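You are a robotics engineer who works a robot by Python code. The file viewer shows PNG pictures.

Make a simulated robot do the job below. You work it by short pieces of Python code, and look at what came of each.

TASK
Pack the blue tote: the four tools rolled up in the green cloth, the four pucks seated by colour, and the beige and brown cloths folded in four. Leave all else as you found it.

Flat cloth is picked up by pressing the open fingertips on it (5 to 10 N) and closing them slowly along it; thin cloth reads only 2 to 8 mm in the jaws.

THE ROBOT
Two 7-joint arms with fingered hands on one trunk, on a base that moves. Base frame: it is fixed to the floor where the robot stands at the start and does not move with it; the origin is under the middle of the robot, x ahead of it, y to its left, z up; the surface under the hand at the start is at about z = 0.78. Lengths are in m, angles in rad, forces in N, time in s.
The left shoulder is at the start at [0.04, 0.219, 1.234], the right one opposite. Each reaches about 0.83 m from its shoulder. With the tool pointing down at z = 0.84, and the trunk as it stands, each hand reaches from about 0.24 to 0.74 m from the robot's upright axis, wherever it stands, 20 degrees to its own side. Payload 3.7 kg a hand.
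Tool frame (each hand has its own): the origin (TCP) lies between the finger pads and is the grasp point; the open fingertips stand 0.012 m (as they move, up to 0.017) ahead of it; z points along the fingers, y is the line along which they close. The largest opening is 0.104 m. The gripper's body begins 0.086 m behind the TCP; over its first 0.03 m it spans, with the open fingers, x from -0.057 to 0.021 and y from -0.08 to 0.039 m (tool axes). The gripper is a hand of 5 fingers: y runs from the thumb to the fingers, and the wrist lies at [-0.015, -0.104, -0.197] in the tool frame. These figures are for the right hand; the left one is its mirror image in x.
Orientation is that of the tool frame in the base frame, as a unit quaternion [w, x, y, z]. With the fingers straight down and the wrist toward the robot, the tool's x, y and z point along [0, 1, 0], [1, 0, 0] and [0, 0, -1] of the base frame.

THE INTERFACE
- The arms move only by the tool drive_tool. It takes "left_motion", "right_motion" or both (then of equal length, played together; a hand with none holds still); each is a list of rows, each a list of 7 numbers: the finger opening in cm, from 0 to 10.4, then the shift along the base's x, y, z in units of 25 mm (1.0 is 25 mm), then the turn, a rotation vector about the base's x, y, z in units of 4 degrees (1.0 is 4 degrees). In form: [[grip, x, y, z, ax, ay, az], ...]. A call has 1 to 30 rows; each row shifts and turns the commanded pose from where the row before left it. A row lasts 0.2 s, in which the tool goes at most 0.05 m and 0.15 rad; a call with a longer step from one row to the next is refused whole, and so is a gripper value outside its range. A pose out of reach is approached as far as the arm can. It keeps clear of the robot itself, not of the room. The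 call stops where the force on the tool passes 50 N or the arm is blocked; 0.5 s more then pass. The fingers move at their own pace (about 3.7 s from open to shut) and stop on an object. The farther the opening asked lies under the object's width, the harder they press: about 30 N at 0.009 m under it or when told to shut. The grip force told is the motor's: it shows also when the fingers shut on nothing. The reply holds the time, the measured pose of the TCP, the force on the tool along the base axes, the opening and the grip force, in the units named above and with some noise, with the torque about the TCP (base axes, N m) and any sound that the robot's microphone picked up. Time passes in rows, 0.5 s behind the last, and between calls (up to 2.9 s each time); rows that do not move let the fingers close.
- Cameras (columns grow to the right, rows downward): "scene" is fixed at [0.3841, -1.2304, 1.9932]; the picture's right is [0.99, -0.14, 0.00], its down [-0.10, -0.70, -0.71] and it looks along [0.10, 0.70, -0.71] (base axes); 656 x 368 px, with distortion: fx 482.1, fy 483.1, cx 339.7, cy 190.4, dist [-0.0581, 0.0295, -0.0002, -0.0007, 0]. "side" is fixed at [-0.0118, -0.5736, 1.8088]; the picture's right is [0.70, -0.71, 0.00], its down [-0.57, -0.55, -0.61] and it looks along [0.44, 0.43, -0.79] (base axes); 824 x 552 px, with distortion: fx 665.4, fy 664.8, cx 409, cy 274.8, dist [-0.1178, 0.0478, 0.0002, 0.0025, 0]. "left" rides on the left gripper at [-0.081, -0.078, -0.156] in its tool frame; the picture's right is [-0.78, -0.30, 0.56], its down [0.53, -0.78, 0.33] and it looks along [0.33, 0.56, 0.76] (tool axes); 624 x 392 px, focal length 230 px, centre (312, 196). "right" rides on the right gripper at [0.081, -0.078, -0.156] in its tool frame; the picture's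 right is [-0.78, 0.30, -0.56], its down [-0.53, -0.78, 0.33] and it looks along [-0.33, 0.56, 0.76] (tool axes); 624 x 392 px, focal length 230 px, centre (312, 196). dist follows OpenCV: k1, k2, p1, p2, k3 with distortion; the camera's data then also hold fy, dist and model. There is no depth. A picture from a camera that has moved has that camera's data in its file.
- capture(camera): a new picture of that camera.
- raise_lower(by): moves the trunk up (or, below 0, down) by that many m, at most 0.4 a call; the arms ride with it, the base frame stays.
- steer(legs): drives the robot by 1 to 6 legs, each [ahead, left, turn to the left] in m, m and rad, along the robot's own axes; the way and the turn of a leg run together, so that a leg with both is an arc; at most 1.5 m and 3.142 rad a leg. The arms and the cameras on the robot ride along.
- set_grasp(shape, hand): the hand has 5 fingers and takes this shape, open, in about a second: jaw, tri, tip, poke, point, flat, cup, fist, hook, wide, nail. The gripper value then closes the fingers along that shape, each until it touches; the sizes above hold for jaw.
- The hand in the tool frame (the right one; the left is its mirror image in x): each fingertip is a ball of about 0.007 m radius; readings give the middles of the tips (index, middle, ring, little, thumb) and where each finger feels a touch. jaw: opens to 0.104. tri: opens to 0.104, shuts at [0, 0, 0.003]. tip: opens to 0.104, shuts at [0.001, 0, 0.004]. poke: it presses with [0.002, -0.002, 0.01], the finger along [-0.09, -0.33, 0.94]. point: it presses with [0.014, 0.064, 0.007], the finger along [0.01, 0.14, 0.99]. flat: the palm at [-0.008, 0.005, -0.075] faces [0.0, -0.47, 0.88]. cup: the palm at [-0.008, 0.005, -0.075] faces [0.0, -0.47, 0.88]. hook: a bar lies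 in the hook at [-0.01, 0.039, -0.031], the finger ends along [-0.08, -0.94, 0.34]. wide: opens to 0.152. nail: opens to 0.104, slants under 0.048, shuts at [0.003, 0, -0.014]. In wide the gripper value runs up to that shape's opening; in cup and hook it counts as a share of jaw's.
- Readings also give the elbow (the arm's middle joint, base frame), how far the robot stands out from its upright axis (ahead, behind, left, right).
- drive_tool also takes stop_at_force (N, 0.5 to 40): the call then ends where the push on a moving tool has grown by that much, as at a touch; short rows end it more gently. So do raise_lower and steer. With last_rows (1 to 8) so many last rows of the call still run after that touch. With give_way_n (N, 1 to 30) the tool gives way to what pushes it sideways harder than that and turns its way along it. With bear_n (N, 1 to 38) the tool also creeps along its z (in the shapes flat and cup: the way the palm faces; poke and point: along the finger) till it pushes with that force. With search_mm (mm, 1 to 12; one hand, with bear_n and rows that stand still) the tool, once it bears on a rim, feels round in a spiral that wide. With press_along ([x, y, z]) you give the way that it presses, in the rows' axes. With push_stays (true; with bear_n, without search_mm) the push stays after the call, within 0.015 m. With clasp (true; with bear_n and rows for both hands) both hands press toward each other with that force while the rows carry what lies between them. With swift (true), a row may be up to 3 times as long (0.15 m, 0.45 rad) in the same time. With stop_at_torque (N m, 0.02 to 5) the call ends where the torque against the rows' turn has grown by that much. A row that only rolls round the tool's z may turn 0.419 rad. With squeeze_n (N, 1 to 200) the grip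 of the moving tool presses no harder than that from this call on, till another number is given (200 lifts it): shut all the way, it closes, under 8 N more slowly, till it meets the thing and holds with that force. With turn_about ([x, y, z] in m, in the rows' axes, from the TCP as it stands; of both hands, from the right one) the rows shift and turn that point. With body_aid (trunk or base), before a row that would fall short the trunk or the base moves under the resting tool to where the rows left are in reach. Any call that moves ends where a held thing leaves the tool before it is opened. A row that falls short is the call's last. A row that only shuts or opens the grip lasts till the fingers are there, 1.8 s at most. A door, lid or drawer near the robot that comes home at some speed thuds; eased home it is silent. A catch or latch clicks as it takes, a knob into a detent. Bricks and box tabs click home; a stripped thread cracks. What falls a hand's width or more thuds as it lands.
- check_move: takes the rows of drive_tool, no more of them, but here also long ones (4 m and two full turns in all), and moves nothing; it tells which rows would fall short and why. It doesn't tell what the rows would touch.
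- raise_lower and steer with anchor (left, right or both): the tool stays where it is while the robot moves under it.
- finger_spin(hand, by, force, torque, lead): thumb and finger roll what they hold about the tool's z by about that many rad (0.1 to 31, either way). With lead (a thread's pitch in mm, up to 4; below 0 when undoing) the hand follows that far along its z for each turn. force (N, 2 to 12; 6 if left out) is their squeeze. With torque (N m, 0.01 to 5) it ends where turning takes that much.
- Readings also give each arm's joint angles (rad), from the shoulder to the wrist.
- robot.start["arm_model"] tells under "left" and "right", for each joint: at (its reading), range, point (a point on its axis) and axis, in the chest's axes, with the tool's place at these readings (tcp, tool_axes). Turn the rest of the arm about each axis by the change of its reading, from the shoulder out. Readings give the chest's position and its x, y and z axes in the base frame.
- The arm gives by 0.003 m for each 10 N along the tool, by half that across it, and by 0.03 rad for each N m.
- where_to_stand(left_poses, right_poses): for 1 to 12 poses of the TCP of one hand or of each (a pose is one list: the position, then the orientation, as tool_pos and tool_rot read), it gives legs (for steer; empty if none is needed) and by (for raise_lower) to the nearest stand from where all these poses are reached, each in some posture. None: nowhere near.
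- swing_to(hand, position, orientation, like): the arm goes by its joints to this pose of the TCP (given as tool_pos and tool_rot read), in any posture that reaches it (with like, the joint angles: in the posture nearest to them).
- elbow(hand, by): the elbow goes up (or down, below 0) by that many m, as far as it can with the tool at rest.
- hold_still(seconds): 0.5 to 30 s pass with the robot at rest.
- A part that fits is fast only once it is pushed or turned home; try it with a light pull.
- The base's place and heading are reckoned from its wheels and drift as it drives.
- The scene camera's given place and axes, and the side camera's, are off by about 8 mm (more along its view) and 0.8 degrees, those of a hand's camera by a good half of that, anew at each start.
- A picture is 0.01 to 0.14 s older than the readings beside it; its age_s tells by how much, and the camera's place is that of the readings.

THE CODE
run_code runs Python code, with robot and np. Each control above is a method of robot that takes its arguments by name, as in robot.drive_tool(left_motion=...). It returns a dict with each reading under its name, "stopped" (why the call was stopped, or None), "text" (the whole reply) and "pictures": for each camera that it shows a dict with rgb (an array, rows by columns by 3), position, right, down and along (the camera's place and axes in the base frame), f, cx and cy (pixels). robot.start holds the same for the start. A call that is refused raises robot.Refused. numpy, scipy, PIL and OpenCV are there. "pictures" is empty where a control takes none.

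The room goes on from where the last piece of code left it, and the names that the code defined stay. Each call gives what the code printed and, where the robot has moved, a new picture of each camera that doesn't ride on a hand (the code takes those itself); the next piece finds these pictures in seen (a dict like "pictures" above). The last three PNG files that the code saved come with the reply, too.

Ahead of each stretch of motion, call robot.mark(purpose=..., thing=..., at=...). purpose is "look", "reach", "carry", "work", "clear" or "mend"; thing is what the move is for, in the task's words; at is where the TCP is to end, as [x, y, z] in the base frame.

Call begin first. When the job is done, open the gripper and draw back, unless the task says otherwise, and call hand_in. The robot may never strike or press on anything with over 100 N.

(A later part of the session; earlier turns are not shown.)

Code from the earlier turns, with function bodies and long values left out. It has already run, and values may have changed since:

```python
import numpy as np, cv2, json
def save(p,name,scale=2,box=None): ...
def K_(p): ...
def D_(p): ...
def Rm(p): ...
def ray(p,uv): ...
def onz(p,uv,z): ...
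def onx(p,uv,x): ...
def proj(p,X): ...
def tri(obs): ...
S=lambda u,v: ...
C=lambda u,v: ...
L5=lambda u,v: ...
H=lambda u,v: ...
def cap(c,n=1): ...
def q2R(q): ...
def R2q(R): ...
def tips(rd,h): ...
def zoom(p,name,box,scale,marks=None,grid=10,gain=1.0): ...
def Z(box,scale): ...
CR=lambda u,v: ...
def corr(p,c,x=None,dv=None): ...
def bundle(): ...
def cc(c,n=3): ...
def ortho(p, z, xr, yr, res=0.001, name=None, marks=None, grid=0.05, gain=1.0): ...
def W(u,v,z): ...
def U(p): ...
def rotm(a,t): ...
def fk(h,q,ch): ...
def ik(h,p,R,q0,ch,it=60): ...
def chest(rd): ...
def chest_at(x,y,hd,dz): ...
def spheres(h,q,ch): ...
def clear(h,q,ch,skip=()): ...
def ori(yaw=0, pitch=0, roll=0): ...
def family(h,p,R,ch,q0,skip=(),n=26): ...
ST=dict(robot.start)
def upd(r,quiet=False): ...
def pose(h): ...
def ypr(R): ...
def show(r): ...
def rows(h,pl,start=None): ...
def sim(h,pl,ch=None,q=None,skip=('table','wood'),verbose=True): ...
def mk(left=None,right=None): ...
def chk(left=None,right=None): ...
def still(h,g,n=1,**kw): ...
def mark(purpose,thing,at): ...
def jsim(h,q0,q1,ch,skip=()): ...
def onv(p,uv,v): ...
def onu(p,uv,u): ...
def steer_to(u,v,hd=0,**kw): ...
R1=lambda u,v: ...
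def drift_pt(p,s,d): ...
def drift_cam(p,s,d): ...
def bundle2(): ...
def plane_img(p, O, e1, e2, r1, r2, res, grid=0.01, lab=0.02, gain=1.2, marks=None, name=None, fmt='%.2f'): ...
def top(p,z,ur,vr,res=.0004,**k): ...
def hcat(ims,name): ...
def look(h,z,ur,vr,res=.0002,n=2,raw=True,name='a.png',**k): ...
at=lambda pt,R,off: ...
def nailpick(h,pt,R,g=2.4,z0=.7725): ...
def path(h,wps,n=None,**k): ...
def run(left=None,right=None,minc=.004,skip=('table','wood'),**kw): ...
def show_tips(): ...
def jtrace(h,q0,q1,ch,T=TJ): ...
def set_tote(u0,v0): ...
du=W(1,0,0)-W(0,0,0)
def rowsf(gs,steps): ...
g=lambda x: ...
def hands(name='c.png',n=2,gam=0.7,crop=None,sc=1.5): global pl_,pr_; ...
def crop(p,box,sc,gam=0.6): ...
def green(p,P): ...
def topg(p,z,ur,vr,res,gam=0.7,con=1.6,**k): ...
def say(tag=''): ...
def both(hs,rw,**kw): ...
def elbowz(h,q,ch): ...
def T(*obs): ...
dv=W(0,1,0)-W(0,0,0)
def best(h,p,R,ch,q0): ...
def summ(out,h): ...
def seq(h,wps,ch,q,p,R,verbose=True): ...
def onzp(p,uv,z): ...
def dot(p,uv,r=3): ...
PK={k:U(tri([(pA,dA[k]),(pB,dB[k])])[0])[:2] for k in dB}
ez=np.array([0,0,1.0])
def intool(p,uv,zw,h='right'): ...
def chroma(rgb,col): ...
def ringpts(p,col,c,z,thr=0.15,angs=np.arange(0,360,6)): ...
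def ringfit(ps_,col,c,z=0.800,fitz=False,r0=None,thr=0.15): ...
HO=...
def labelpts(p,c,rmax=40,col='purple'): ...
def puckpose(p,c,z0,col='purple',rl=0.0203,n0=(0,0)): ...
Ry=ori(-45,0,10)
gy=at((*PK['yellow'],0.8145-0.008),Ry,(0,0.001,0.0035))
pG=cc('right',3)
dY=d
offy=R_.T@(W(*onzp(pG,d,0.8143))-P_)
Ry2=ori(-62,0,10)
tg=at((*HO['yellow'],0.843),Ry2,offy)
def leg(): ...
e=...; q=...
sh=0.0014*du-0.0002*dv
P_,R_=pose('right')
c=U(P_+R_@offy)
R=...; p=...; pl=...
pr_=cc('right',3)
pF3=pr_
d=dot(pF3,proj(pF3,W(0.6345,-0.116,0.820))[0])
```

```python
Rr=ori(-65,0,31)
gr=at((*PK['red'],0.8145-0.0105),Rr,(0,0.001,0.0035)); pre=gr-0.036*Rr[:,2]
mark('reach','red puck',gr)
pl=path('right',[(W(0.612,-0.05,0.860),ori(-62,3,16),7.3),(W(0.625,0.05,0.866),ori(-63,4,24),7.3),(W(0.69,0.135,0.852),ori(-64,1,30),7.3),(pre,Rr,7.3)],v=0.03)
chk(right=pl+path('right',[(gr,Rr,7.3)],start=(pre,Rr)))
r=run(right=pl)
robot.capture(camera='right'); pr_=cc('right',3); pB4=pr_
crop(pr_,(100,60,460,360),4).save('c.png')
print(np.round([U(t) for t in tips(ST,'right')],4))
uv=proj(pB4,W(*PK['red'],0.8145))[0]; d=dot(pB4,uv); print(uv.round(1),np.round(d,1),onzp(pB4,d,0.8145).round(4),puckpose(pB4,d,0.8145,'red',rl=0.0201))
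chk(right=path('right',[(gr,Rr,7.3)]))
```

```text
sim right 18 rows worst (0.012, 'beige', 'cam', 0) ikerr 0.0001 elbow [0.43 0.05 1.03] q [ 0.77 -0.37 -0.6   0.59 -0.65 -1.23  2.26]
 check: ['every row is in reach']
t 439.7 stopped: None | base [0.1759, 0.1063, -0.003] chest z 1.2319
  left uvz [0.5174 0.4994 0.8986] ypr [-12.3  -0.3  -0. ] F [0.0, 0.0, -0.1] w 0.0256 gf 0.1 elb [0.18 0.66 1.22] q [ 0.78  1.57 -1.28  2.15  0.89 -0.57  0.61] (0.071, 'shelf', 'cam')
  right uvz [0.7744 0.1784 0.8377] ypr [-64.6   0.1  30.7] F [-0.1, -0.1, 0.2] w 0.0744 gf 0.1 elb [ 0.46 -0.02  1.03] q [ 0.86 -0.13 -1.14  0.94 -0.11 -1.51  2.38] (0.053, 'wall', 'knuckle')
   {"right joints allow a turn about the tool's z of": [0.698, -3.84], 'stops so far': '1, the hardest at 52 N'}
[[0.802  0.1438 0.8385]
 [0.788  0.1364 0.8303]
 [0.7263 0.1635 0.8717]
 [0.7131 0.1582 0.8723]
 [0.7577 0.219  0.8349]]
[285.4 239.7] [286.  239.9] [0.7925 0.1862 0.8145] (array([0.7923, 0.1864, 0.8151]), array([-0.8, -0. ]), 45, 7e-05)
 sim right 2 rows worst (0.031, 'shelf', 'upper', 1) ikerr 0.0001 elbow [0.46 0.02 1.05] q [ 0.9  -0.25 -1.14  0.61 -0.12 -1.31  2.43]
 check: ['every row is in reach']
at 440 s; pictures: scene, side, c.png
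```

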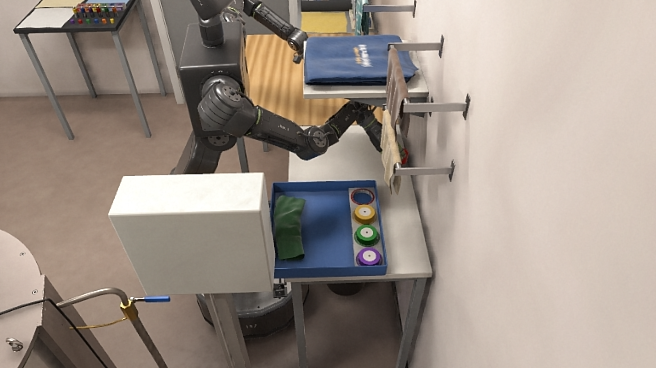

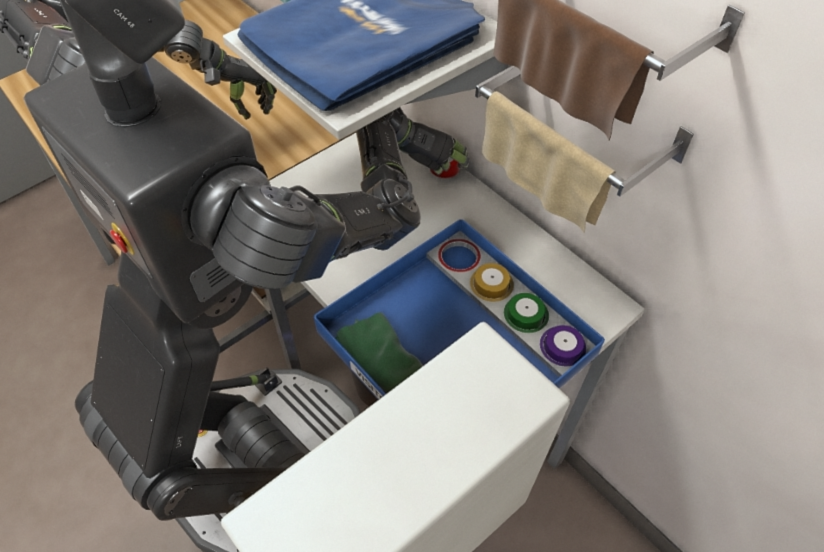

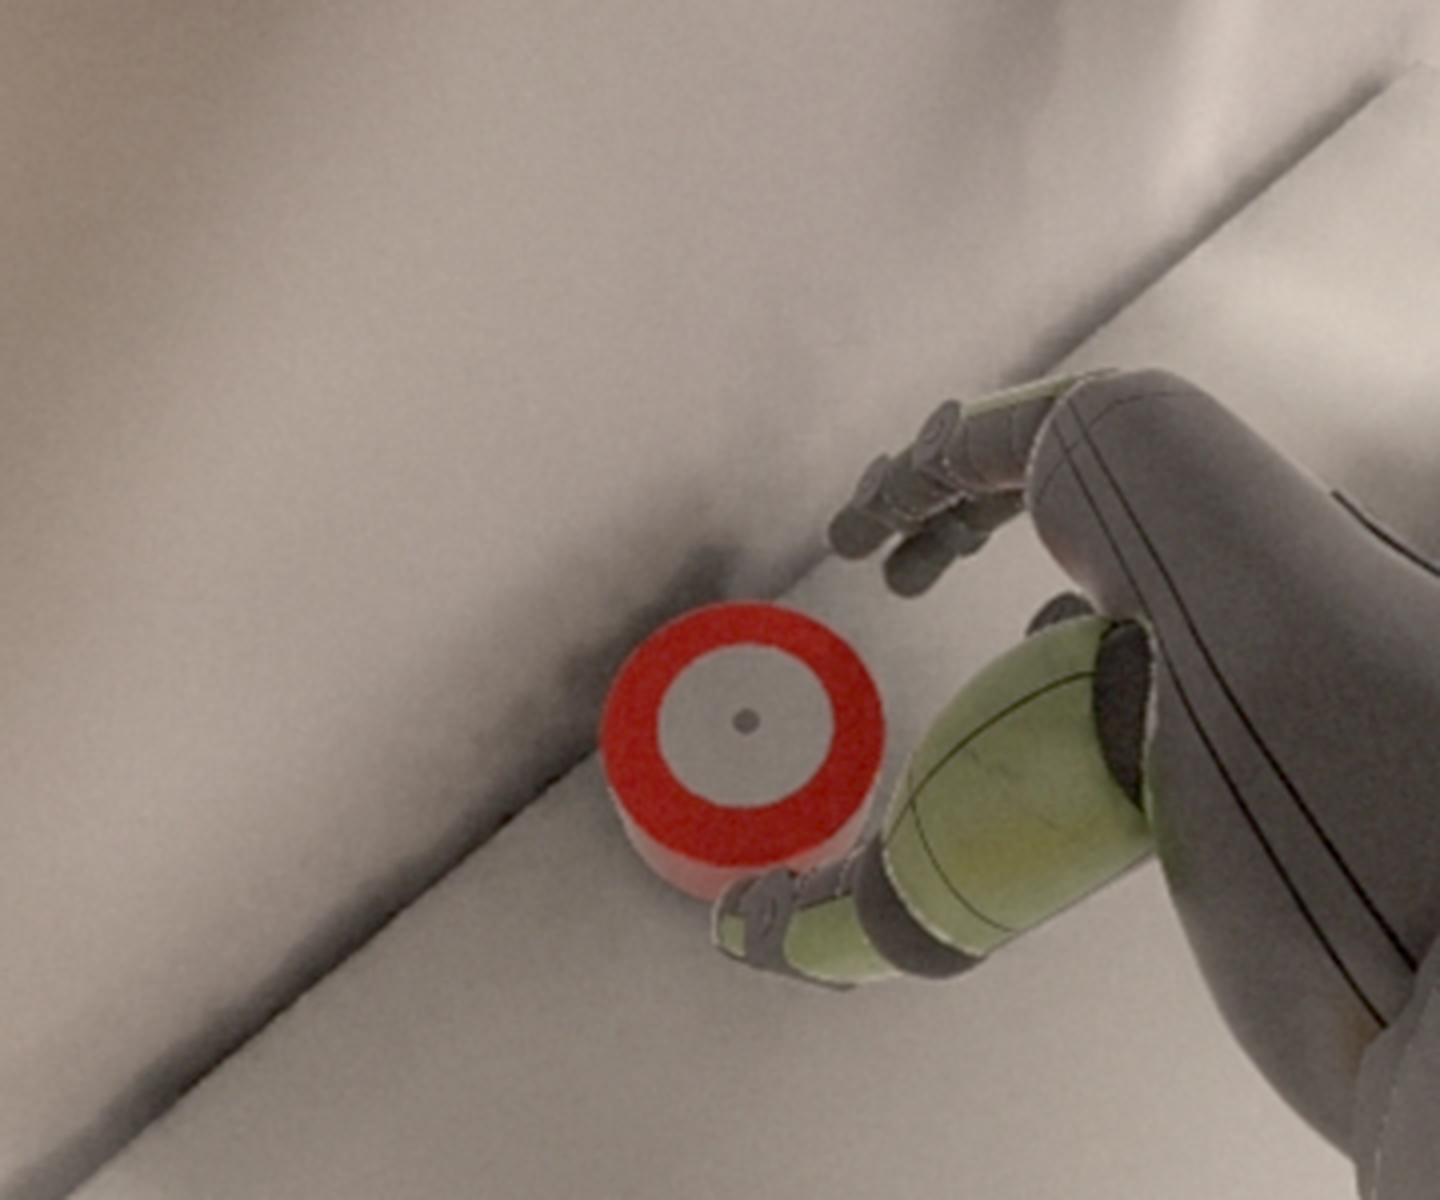

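```python
PK['red']=np.array([0.7924,0.1863])
gr=at((*PK['red'],0.8145-0.0098),Rr,(0.0005,0.0015,0.0035))
p,R=pose('right')
pl=[(p+(gr-p)*t,Rr,7.2) for t in (0.15,0.35,0.55,0.75,0.9,1.0)]
r=run(right=pl,stop_at_force=5)
if not r['stopped']:
    r=run(right=[(gr,Rr,5.0)]*3,squeeze_n=12)
say()
robot.capture(camera='right'); pG=cc('right',3)
crop(pG,(160,130,420,350),4).save('c.png')
d=dot(pG,proj(pG,W(*PK['red'],0.8145))[0]); print(d,onzp(pG,d,0.8145),puckpose(pG,d,0.8145,'red',rl=0.0201))
dR=d; P_,R_=pose('right'); offr=R_.T@(W(*onzp(pG,d,0.8145))-P_); print(offr)
```

```text
t 441.7 stopped: None | base [0.1759, 0.1064, -0.003] chest z 1.2325
  left uvz [0.5176 0.4994 0.8984] ypr [-12.3  -0.4   0. ] F [-0.2, -0.3, -0.2] w 0.0256 gf 0.0 elb [0.18 0.66 1.22] q [ 0.77  1.57 -1.28  2.14  0.89 -0.57  0.61] (0.071, 'shelf', 'cam')
  right uvz [0.7895 0.1865 0.8069] ypr [-65.2  -0.   31.2] F [0.3, 0.3, -0.3] w 0.0732 gf 0.2 elb [0.47 0.01 1.06] q [ 0.95 -0.22 -1.35  0.64  0.07 -1.33  2.52] (0.028, 'shelf', 'upper')
   {"right joints allow a turn about the tool's z of": [0.175, -2.269], 'stops so far': '1, the hardest at 52 N'}
t 443.5 stopped: None | base [0.1759, 0.1064, -0.003] chest z 1.2325
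  left uvz [0.5176 0.4995 0.8985] ypr [-12.3  -0.3   0. ] F [-0.2, -0.1, -0.2] w 0.0256 gf 0.1 elb [0.18 0.66 1.22] q [ 0.77  1.57 -1.28  2.14  0.89 -0.57  0.61] (0.071, 'shelf', 'cam')
  right uvz [0.7889 0.1876 0.8085] ypr [-65.1   0.   31.3] F [0.0, 0.3, 0.0] w 0.058 gf 12.4 elb [0.47 0.01 1.06] q [ 0.96 -0.22 -1.35  0.65  0.07 -1.34  2.52] (0.028, 'shelf', 'upper')
   {'left_mean force': [-0.13, -0.2, -0.17], 'right_mean force': [-0.11, 0.2, -0.25], 'right_touch': [[0.0091, 0.0307, 0.0043], [-0.0072, 0.0312, 0.0049], None, None, [-0.0002, -0.0336, 0.0033]], "right joints allow a turn about the tool's z of": [0.175, -2.269], 'stops so far': '1, the hardest at 52 N'}
 left w 0.0256 gf 0.1 [[-0.0064, 0.0198, 0.0038], [0.0106, 0.0204, 0.0035], [-0.0003, -0.0201, 0.0031]]
 right w 0.058 gf 12.4 [[0.0092, 0.0357, 0.0043], [-0.0085, 0.0356, 0.005], [-0.0005, -0.0378, 0.0019]]
(np.float64(305.98864473831867), np.float64(231.51495129672682)) [0.7914 0.1872 0.8145] (array([0.7907, 0.1881, 0.817 ]), array([-1.8, -1.7]), 45, 0.00014)
[ 0.0049  0.0015 -0.004 ]
at 444 s; pictures: scene, side, c.png
```

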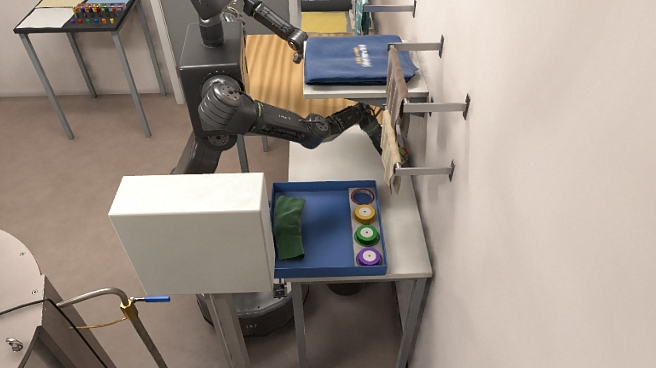

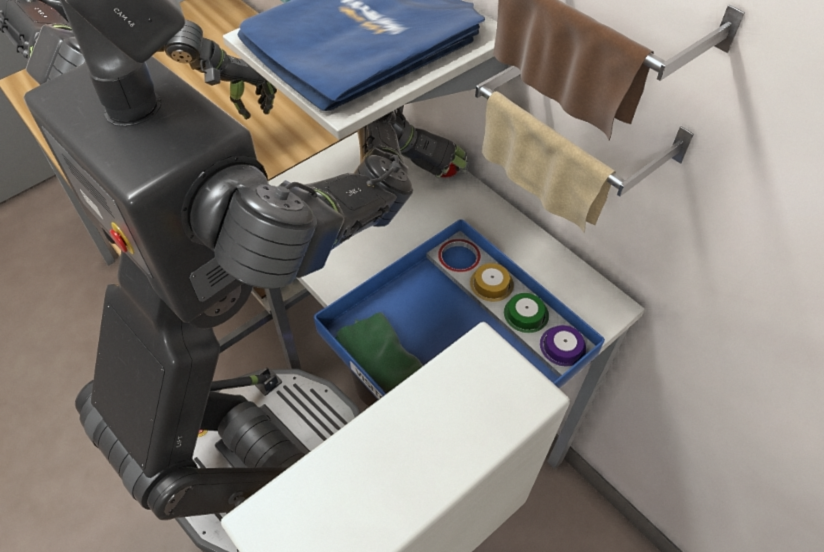

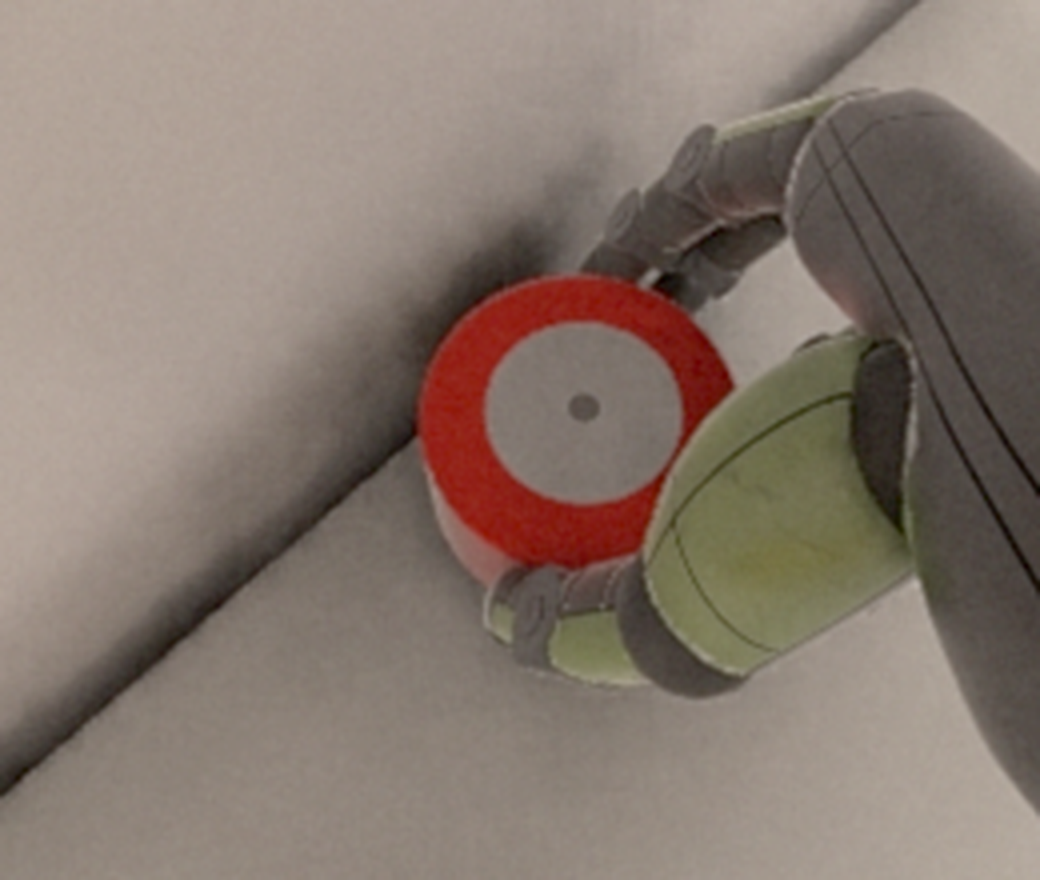

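```python
Rr2=ori(-50,0,31); HO['red']=np.array([0.6358,-0.0272])
mark('carry','red puck',at((*HO['red'],0.820),Rr2,offr))
pl=path('right',[(W(0.777,0.181,0.822),Rr,5),(W(0.72,0.145,0.848),ori(-61,0,31),5),(W(0.65,0.085,0.872),ori(-55,2,31),5)],v=0.028)
sim('right',pl); r=run(right=pl)
tg=at((*HO['red'],0.846),Rr2,offr)
def leg(): return path('right',[(W(0.628,0.02,0.876),ori(-52,2,31),5),(W(0.627,-0.022,0.868),Rr2,5),(tg,Rr2,5)],v=0.022)
q=sim('right',leg()); print([U(p).round(3).tolist() for p,R,g in leg()])
```

```text
sim right 9 rows worst (0.035, 'shelf', 'upper', 0) ikerr 0.0002 elbow [ 0.45 -0.18  1.03] q [ 0.82  0.4  -1.42  1.87  0.04 -1.81  2.5 ]
t 445.8 stopped: None | base [0.1759, 0.1063, -0.003] chest z 1.2328
  left uvz [0.5177 0.4995 0.8983] ypr [-12.3  -0.4   0. ] F [-0.1, -0.4, -0.2] w 0.0256 gf 0.0 elb [0.18 0.66 1.22] q [ 0.77  1.57 -1.28  2.14  0.89 -0.57  0.6 ] (0.071, 'shelf', 'cam')
  right uvz [0.6506 0.0845 0.872 ] ypr [-54.8   2.2  30.9] F [0.0, 0.2, -1.7] w 0.058 gf 12.0 elb [ 0.46 -0.19  1.04] q [ 0.88  0.4  -1.5   1.87  0.09 -1.82  2.56] (0.046, 'brk1', 'cam')
   {'right_touch': [[0.0081, 0.0313, 0.0042], [-0.0072, 0.0308, 0.0044], None, None, [-0.0004, -0.0328, 0.0021]], "right joints allow a turn about the tool's z of": [0.698, -6.283], 'stops so far': '1, the hardest at 52 N'}
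 sim right 8 rows worst (0.005, 'wbox', 'upper', 6) ikerr 0.0001 elbow [ 0.41 -0.3   1.07] q [ 0.81  0.81 -1.54  2.04  0.05 -1.49  2.56]
[[0.647, 0.078, 0.873], [0.638, 0.06, 0.875], [0.631, 0.039, 0.876], [0.628, 0.018, 0.876], [0.627, -0.007, 0.873], [0.627, -0.023, 0.867], [0.631, -0.027, 0.849], [0.633, -0.027, 0.84]]
at 446 s; pictures: scene, side
```

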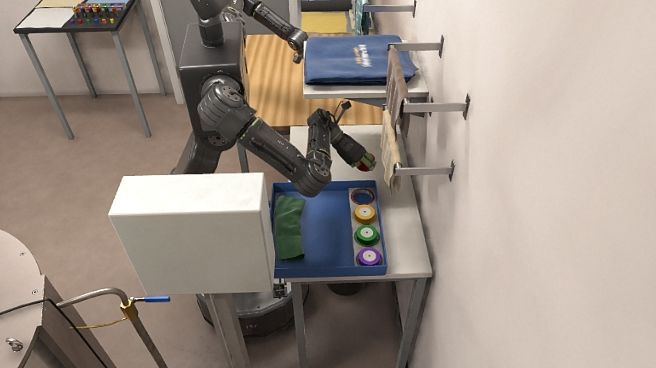

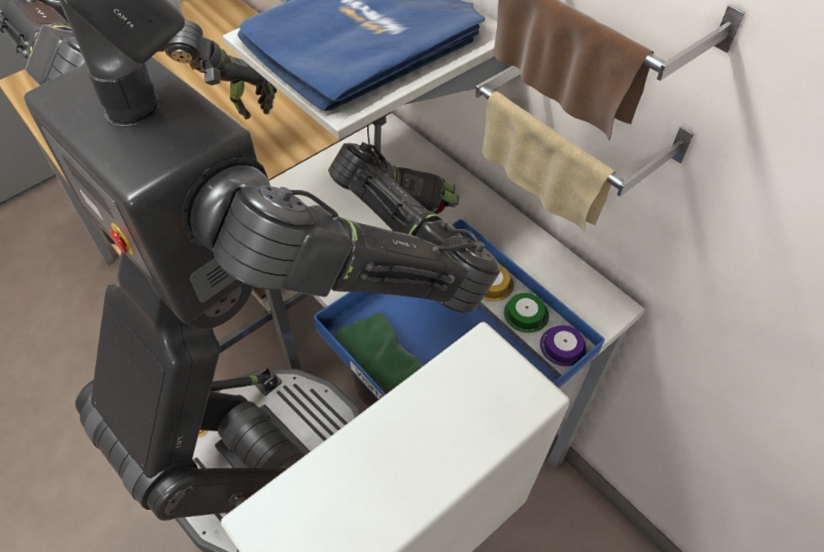

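```python
r=upd(robot.elbow(hand='right',by=-0.13))
q=sim('right',leg()); e=U(fk('right',q,chest(ST))[2][3])
if e[1]>-0.20:
    r=run(right=leg()); say()
    robot.capture(camera='right'); pr_=cc('right',4); pD4=pr_
    crop(pr_,(160,130,420,350),4).save('c.png')
    print(ringfit([pD4],'red',HO['red'],0.799,r0=0.038))
    P_,R_=pose('right'); d=dot(pD4,dR); zt=(P_+R_@offr)[2]; print(d,onzp(pD4,d,zt),puckpose(pD4,d,zt,'red',rl=0.0201))
    top(pD4,0.799,(0.57,0.71),(-0.16,0.06),0.00015,name='t2.png')
```

```text
t 447.5 stopped: None | base [0.1759, 0.1064, -0.003] chest z 1.2323
  left uvz [0.5177 0.4993 0.8984] ypr [-12.3  -0.4   0. ] F [-0.4, -0.4, 0.0] w 0.0256 gf 0.1 elb [0.18 0.66 1.22] q [ 0.78  1.57 -1.28  2.14  0.89 -0.57  0.6 ] (0.071, 'shelf', 'cam')
  right uvz [0.6503 0.0842 0.8725] ypr [-55.1   2.3  30.6] F [0.0, -0.1, -1.7] w 0.0578 gf 11.7 elb [ 0.31 -0.1   0.93] q [ 0.22  0.06 -0.7   1.87 -0.58 -1.62  1.78] (0.041, 'toteN', 'upper')
   {'right_touch': [[0.0092, 0.0316, 0.004], [-0.0069, 0.0307, 0.0042], None, None, [0.0, -0.0326, 0.0027]], 'stops so far': '1, the hardest at 52 N'}
 sim right 8 rows worst (0.031, 'switch', 'upper', 6) ikerr 0.0001 elbow [ 0.26 -0.2   0.94] q [ 0.03  0.38 -0.5   2.04 -0.3  -1.37  1.73]
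at 448 s; pictures: scene, side
```

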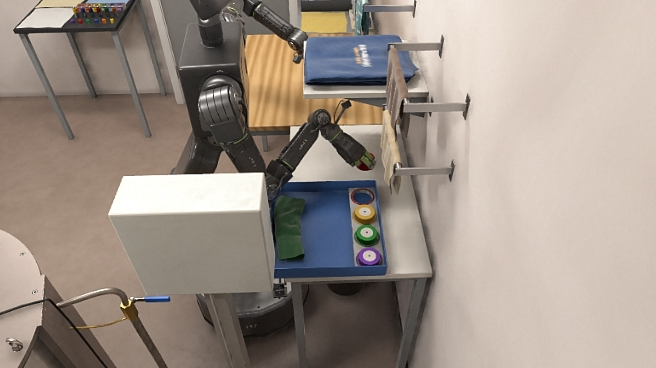

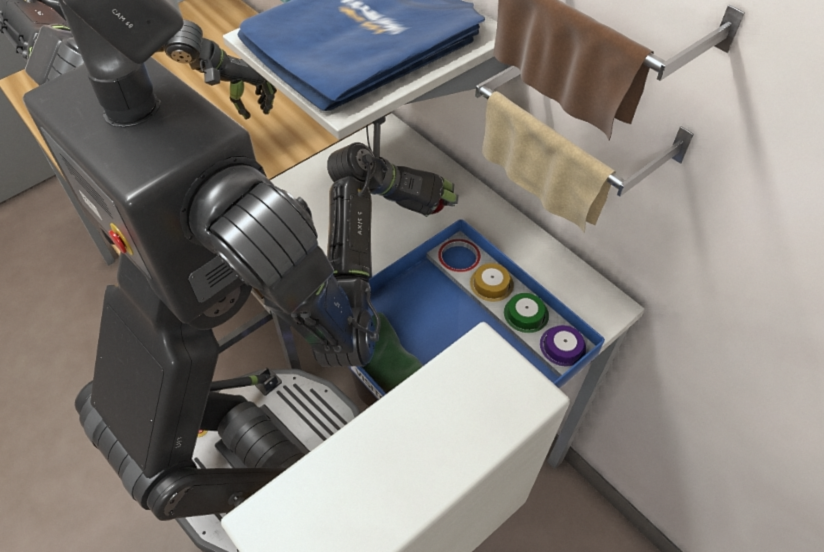

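```python
r=run(right=path('right',[(W(0.628,0.012,0.876),ori(-53,1,31),5)],v=0.024))
Rr2=ori(-52,0,31); tg=at((*HO['red'],0.846),Rr2,offr)
def leg(): return path('right',[(W(0.628,-0.022,0.868),Rr2,5),(tg,Rr2,5)],v=0.016)
q=sim('right',leg()); e=U(fk('right',q,chest(ST))[2][3])
if e[1]<-0.208:
    r=upd(robot.elbow(hand='right',by=-0.06)); q=sim('right',leg()); e=U(fk('right',q,chest(ST))[2][3])
if e[1]>-0.208:
    r=run(right=leg()); say()
    robot.capture(camera='right'); pr_=cc('right',4); pD4=pr_
    crop(pr_,(160,130,420,350),4).save('c.png')
    print(ringfit([pD4],'red',HO['red'],0.799,r0=0.038))
    P_,R_=pose('right'); d=dot(pD4,dR); zt=(P_+R_@offr)[2]; print(d,onzp(pD4,d,zt),puckpose(pD4,d,zt,'red',rl=0.0201))
    top(pD4,0.799,(0.57,0.71),(-0.16,0.06),0.00015,name='t2.png')
```

```text
t 449.3 stopped: None | base [0.1759, 0.1064, -0.003] chest z 1.2317
  left uvz [0.5175 0.4993 0.8985] ypr [-12.3  -0.3   0.1] F [-0.3, -0.2, -0.1] w 0.0256 gf 0.0 elb [0.18 0.66 1.22] q [ 0.78  1.57 -1.28  2.14  0.9  -0.57  0.6 ] (0.07, 'shelf', 'cam')
  right uvz [0.6285 0.012  0.8749] ypr [-52.9   0.7  31.1] F [0.0, 0.4, -1.8] w 0.058 gf 11.4 elb [ 0.28 -0.17  0.93] q [ 0.11  0.28 -0.6   2.1  -0.41 -1.58  1.74] (0.043, 'brk1', 'cam')
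   {'right_touch': [[0.0085, 0.0316, 0.0042], [-0.0083, 0.0314, 0.0045], None, None, [0.0011, -0.0331, 0.0031]], "right joints allow a turn about the tool's z of": [0.873, -6.283], 'stops so far': '1, the hardest at 52 N'}
 sim right 5 rows worst (0.032, 'switch', 'upper', 3) ikerr 0.0002 elbow [ 0.26 -0.2   0.94] q [ 0.04  0.38 -0.52  2.04 -0.32 -1.41  1.78]
t 450.6 stopped: None | base [0.1759, 0.1063, -0.003] chest z 1.2322
  left uvz [0.5174 0.4994 0.8983] ypr [-12.3  -0.4   0. ] F [-0.2, -0.2, 0.0] w 0.0256 gf 0.1 elb [0.18 0.66 1.22] q [ 0.77  1.57 -1.28  2.14  0.9  -0.57  0.6 ] (0.071, 'shelf', 'cam')
  right uvz [ 0.6332 -0.0273  0.84  ] ypr [-52.    0.2  30.8] F [0.1, 0.2, -1.6] w 0.058 gf 11.7 elb [ 0.26 -0.2   0.94] q [ 0.04  0.38 -0.53  2.04 -0.33 -1.42  1.78] (0.033, 'switch', 'upper')
   {'right_touch': [[0.0078, 0.0322, 0.0042], [-0.0083, 0.0307, 0.0046], None, None, [0.0, -0.0325, 0.0025]], "right joints allow a turn about the tool's z of": [1.047, -6.283], 'stops so far': '1, the hardest at 52 N'}
 left w 0.0256 gf 0.1 [[-0.0064, 0.0198, 0.0038], [0.0106, 0.0204, 0.0035], [-0.0003, -0.0201, 0.0031]]
 right w 0.058 gf 11.7 [[0.0092, 0.0357, 0.0043], [-0.0095, 0.0358, 0.0032], [0.0, -0.0378, 0.0026]]
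(array([ 0.6366, -0.0257,  0.038 ,  0.799 ]), [20], 0.00083)
(np.float64(305.10276588058707), np.float64(231.117651817466)) [ 0.6365 -0.0268  0.846 ] (array([ 0.6367, -0.027 ,  0.8453]), array([0.3, 2.4]), 45, 0.00018)
at 451 s; pictures: scene, side, c.png, t2.png
```

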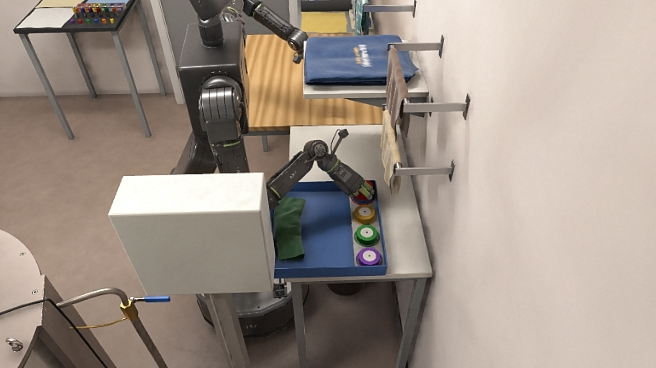

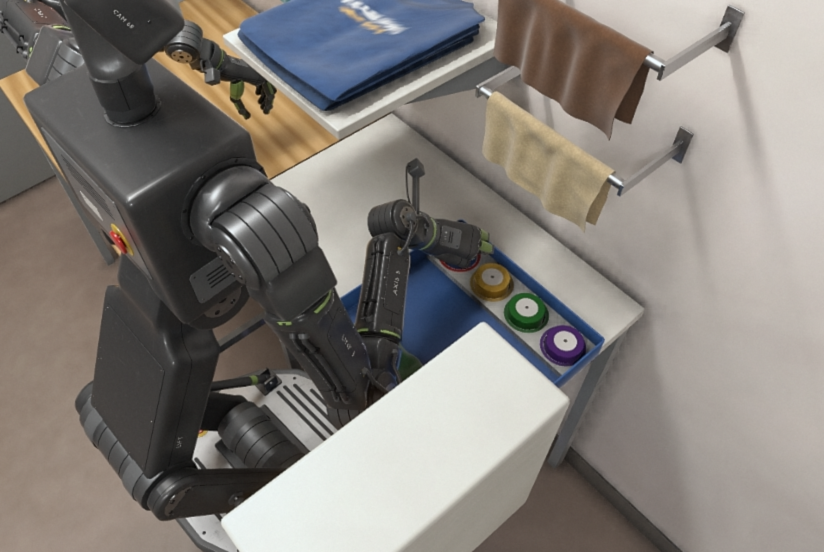

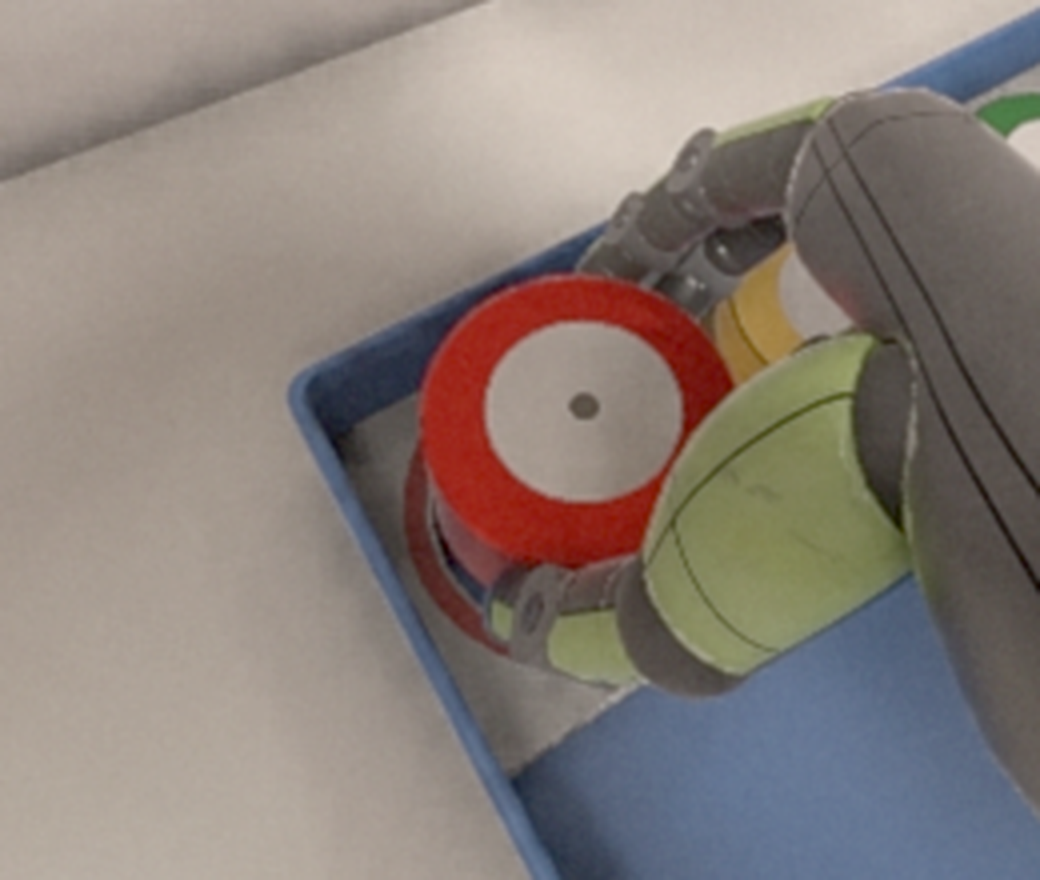

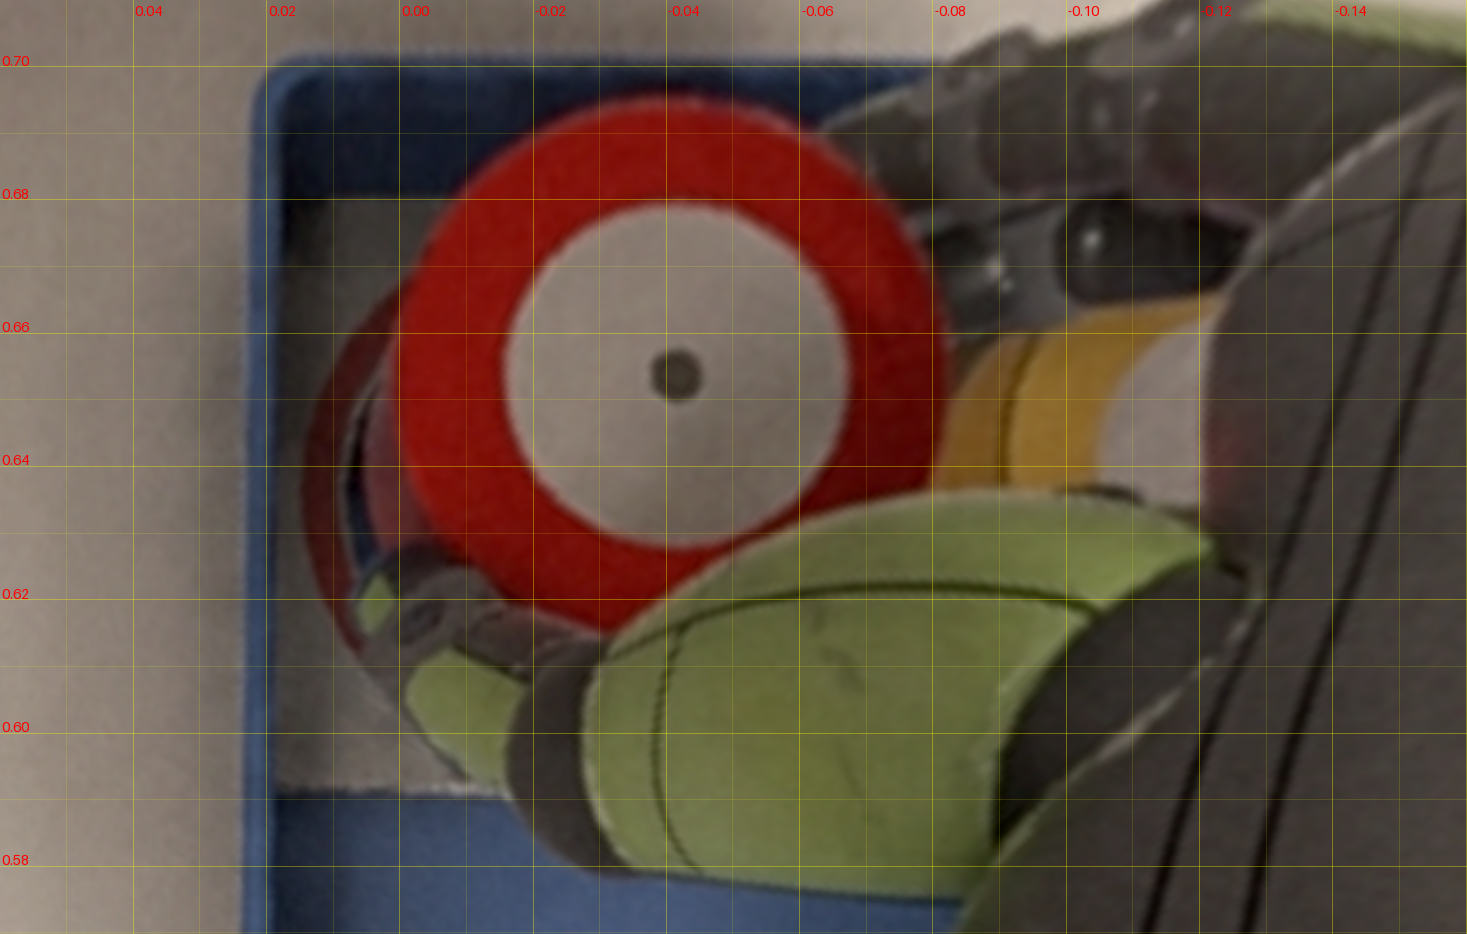

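```python
p,R=pose('right'); sh=-0.0008*du+0.0007*dv
pl=[(p+sh-dz*ez,R,5) for dz in (0.003,0.007,0.010,0.013,0.016,0.019,0.022,0.0245)]
r=run(right=pl,stop_at_force=4); say()
P_,R_=pose('right'); c=U(P_+R_@offr); print(c)
robot.capture(camera='right'); pr_=cc('right',3)
crop(pr_,(160,130,420,350),4).save('c.png')
```

```text
t 452.9 stopped: stopped in row 8 (right hand): the force on the tool changed by as much as was asked; the commanded pose now lies on the row's line, as far along as the tool got | base [0.1759, 0.1063, -0.003] chest z 1.2322
  left uvz [0.5174 0.4994 0.8984] ypr [-12.4  -0.3  -0. ] F [0.1, -0.1, -0.2] w 0.0256 gf 0.0 elb [0.18 0.66 1.22] q [ 0.78  1.57 -1.28  2.14  0.9  -0.57  0.6 ] (0.071, 'shelf', 'cam')
  right uvz [ 0.6324 -0.0266  0.8204] ypr [-52.    0.2  30.8] F [0.0, -0.1, -1.5] w 0.058 gf 11.7 elb [ 0.25 -0.2   0.93] q [ 0.02  0.37 -0.53  1.99 -0.36 -1.36  1.8 ] (0.035, 'switch', 'upper')
   {'right_touch': [[0.0091, 0.032, 0.0038], [-0.0076, 0.0319, 0.0048], None, None, [0.0004, -0.0337, 0.0037]], "right joints allow a turn about the tool's z of": [1.222, -6.283], 'stops so far': '1, the hardest at 52 N', 'stopped in row 8 (right hand)': "the force on the tool changed by as much as was asked; the commanded pose now lies on the row's line, as far along as the tool got"}
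 left w 0.0256 gf 0.0 [[-0.0064, 0.0198, 0.0038], [0.0106, 0.0204, 0.0035], [-0.0003, -0.0201, 0.0031]]
 right w 0.058 gf 11.7 [[0.0089, 0.0366, 0.004], [-0.008, 0.0364, 0.0042], [0.0, -0.0378, 0.0026]]
[ 0.635  -0.0263  0.8264]
at 453 s; pictures: scene, side, c.png
```

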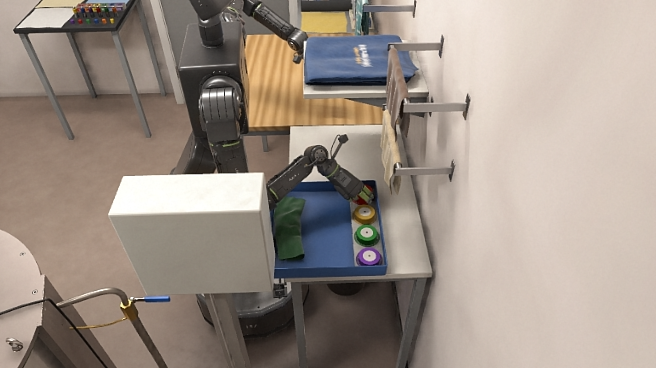

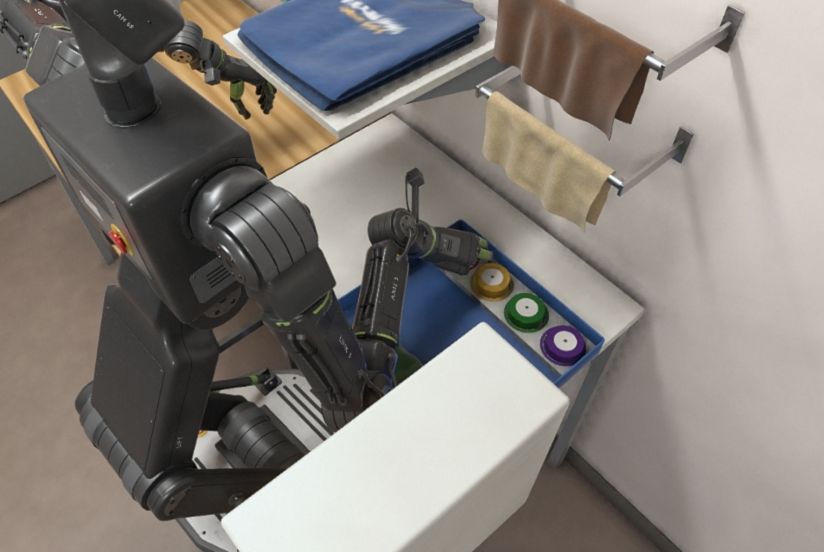

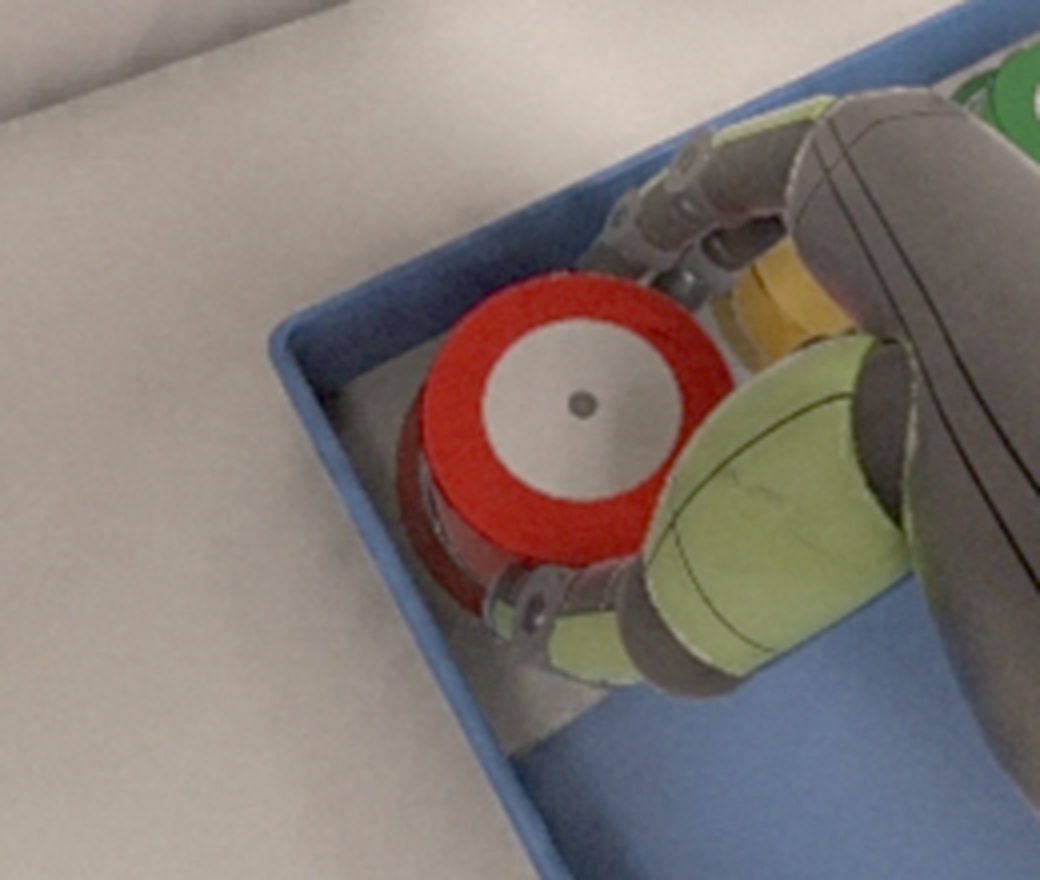

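```python
p,R=pose('right'); y=R[:,1]
mark('clear','red puck',p+0.035*ez)
pl=[(p,R,6.4),(p-0.0005*y,R,6.8),(p-0.001*y,R,6.8),(p-0.001*y+0.004*ez,R,6.8),(p-0.001*y+0.014*ez,R,6.8),(p-0.001*y+0.027*ez-0.004*du,R,6.8)]
r=run(right=pl)
robot.capture(camera='right'); pr_=cc('right',3); pF4=pr_
d=dot(pF4,proj(pF4,W(0.6357,-0.026,0.819))[0]); print(onzp(pF4,d,0.819),puckpose(pF4,d,0.82,'red',rl=0.0201))
crop(pr_,(160,130,420,350),4).save('c.png')
ps=cc('side',3); pc=cc('scene',4)
hcat([crop(pc,(335,170,405,280),8),crop(ps,(410,200,620,390),4.5)],'s.png')
```

```text
t 455.1 stopped: None | base [0.1759, 0.1063, -0.003] chest z 1.2322
  left uvz [0.5173 0.4993 0.8985] ypr [-12.3  -0.3   0.1] F [-0.2, -0.3, -0.2] w 0.0256 gf 0.1 elb [0.18 0.66 1.22] q [ 0.78  1.57 -1.28  2.14  0.9  -0.57  0.6 ] (0.071, 'shelf', 'cam')
  right uvz [ 0.6274 -0.0252  0.8476] ypr [-52.    0.2  30.9] F [0.0, 0.1, -0.3] w 0.0676 gf 0.1 elb [ 0.26 -0.2   0.93] q [ 0.03  0.37 -0.52  2.08 -0.34 -1.44  1.75] (0.036, 'switch', 'upper')
   {"right joints allow a turn about the tool's z of": [1.047, -6.283], 'stops so far': '1, the hardest at 52 N'}
[ 0.635  -0.0249  0.819 ] (array([ 0.6346, -0.0247,  0.8201]), array([-0.1,  0.5]), 45, 8e-05)
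at 455 s; pictures: scene, side, c.png, s.png
```

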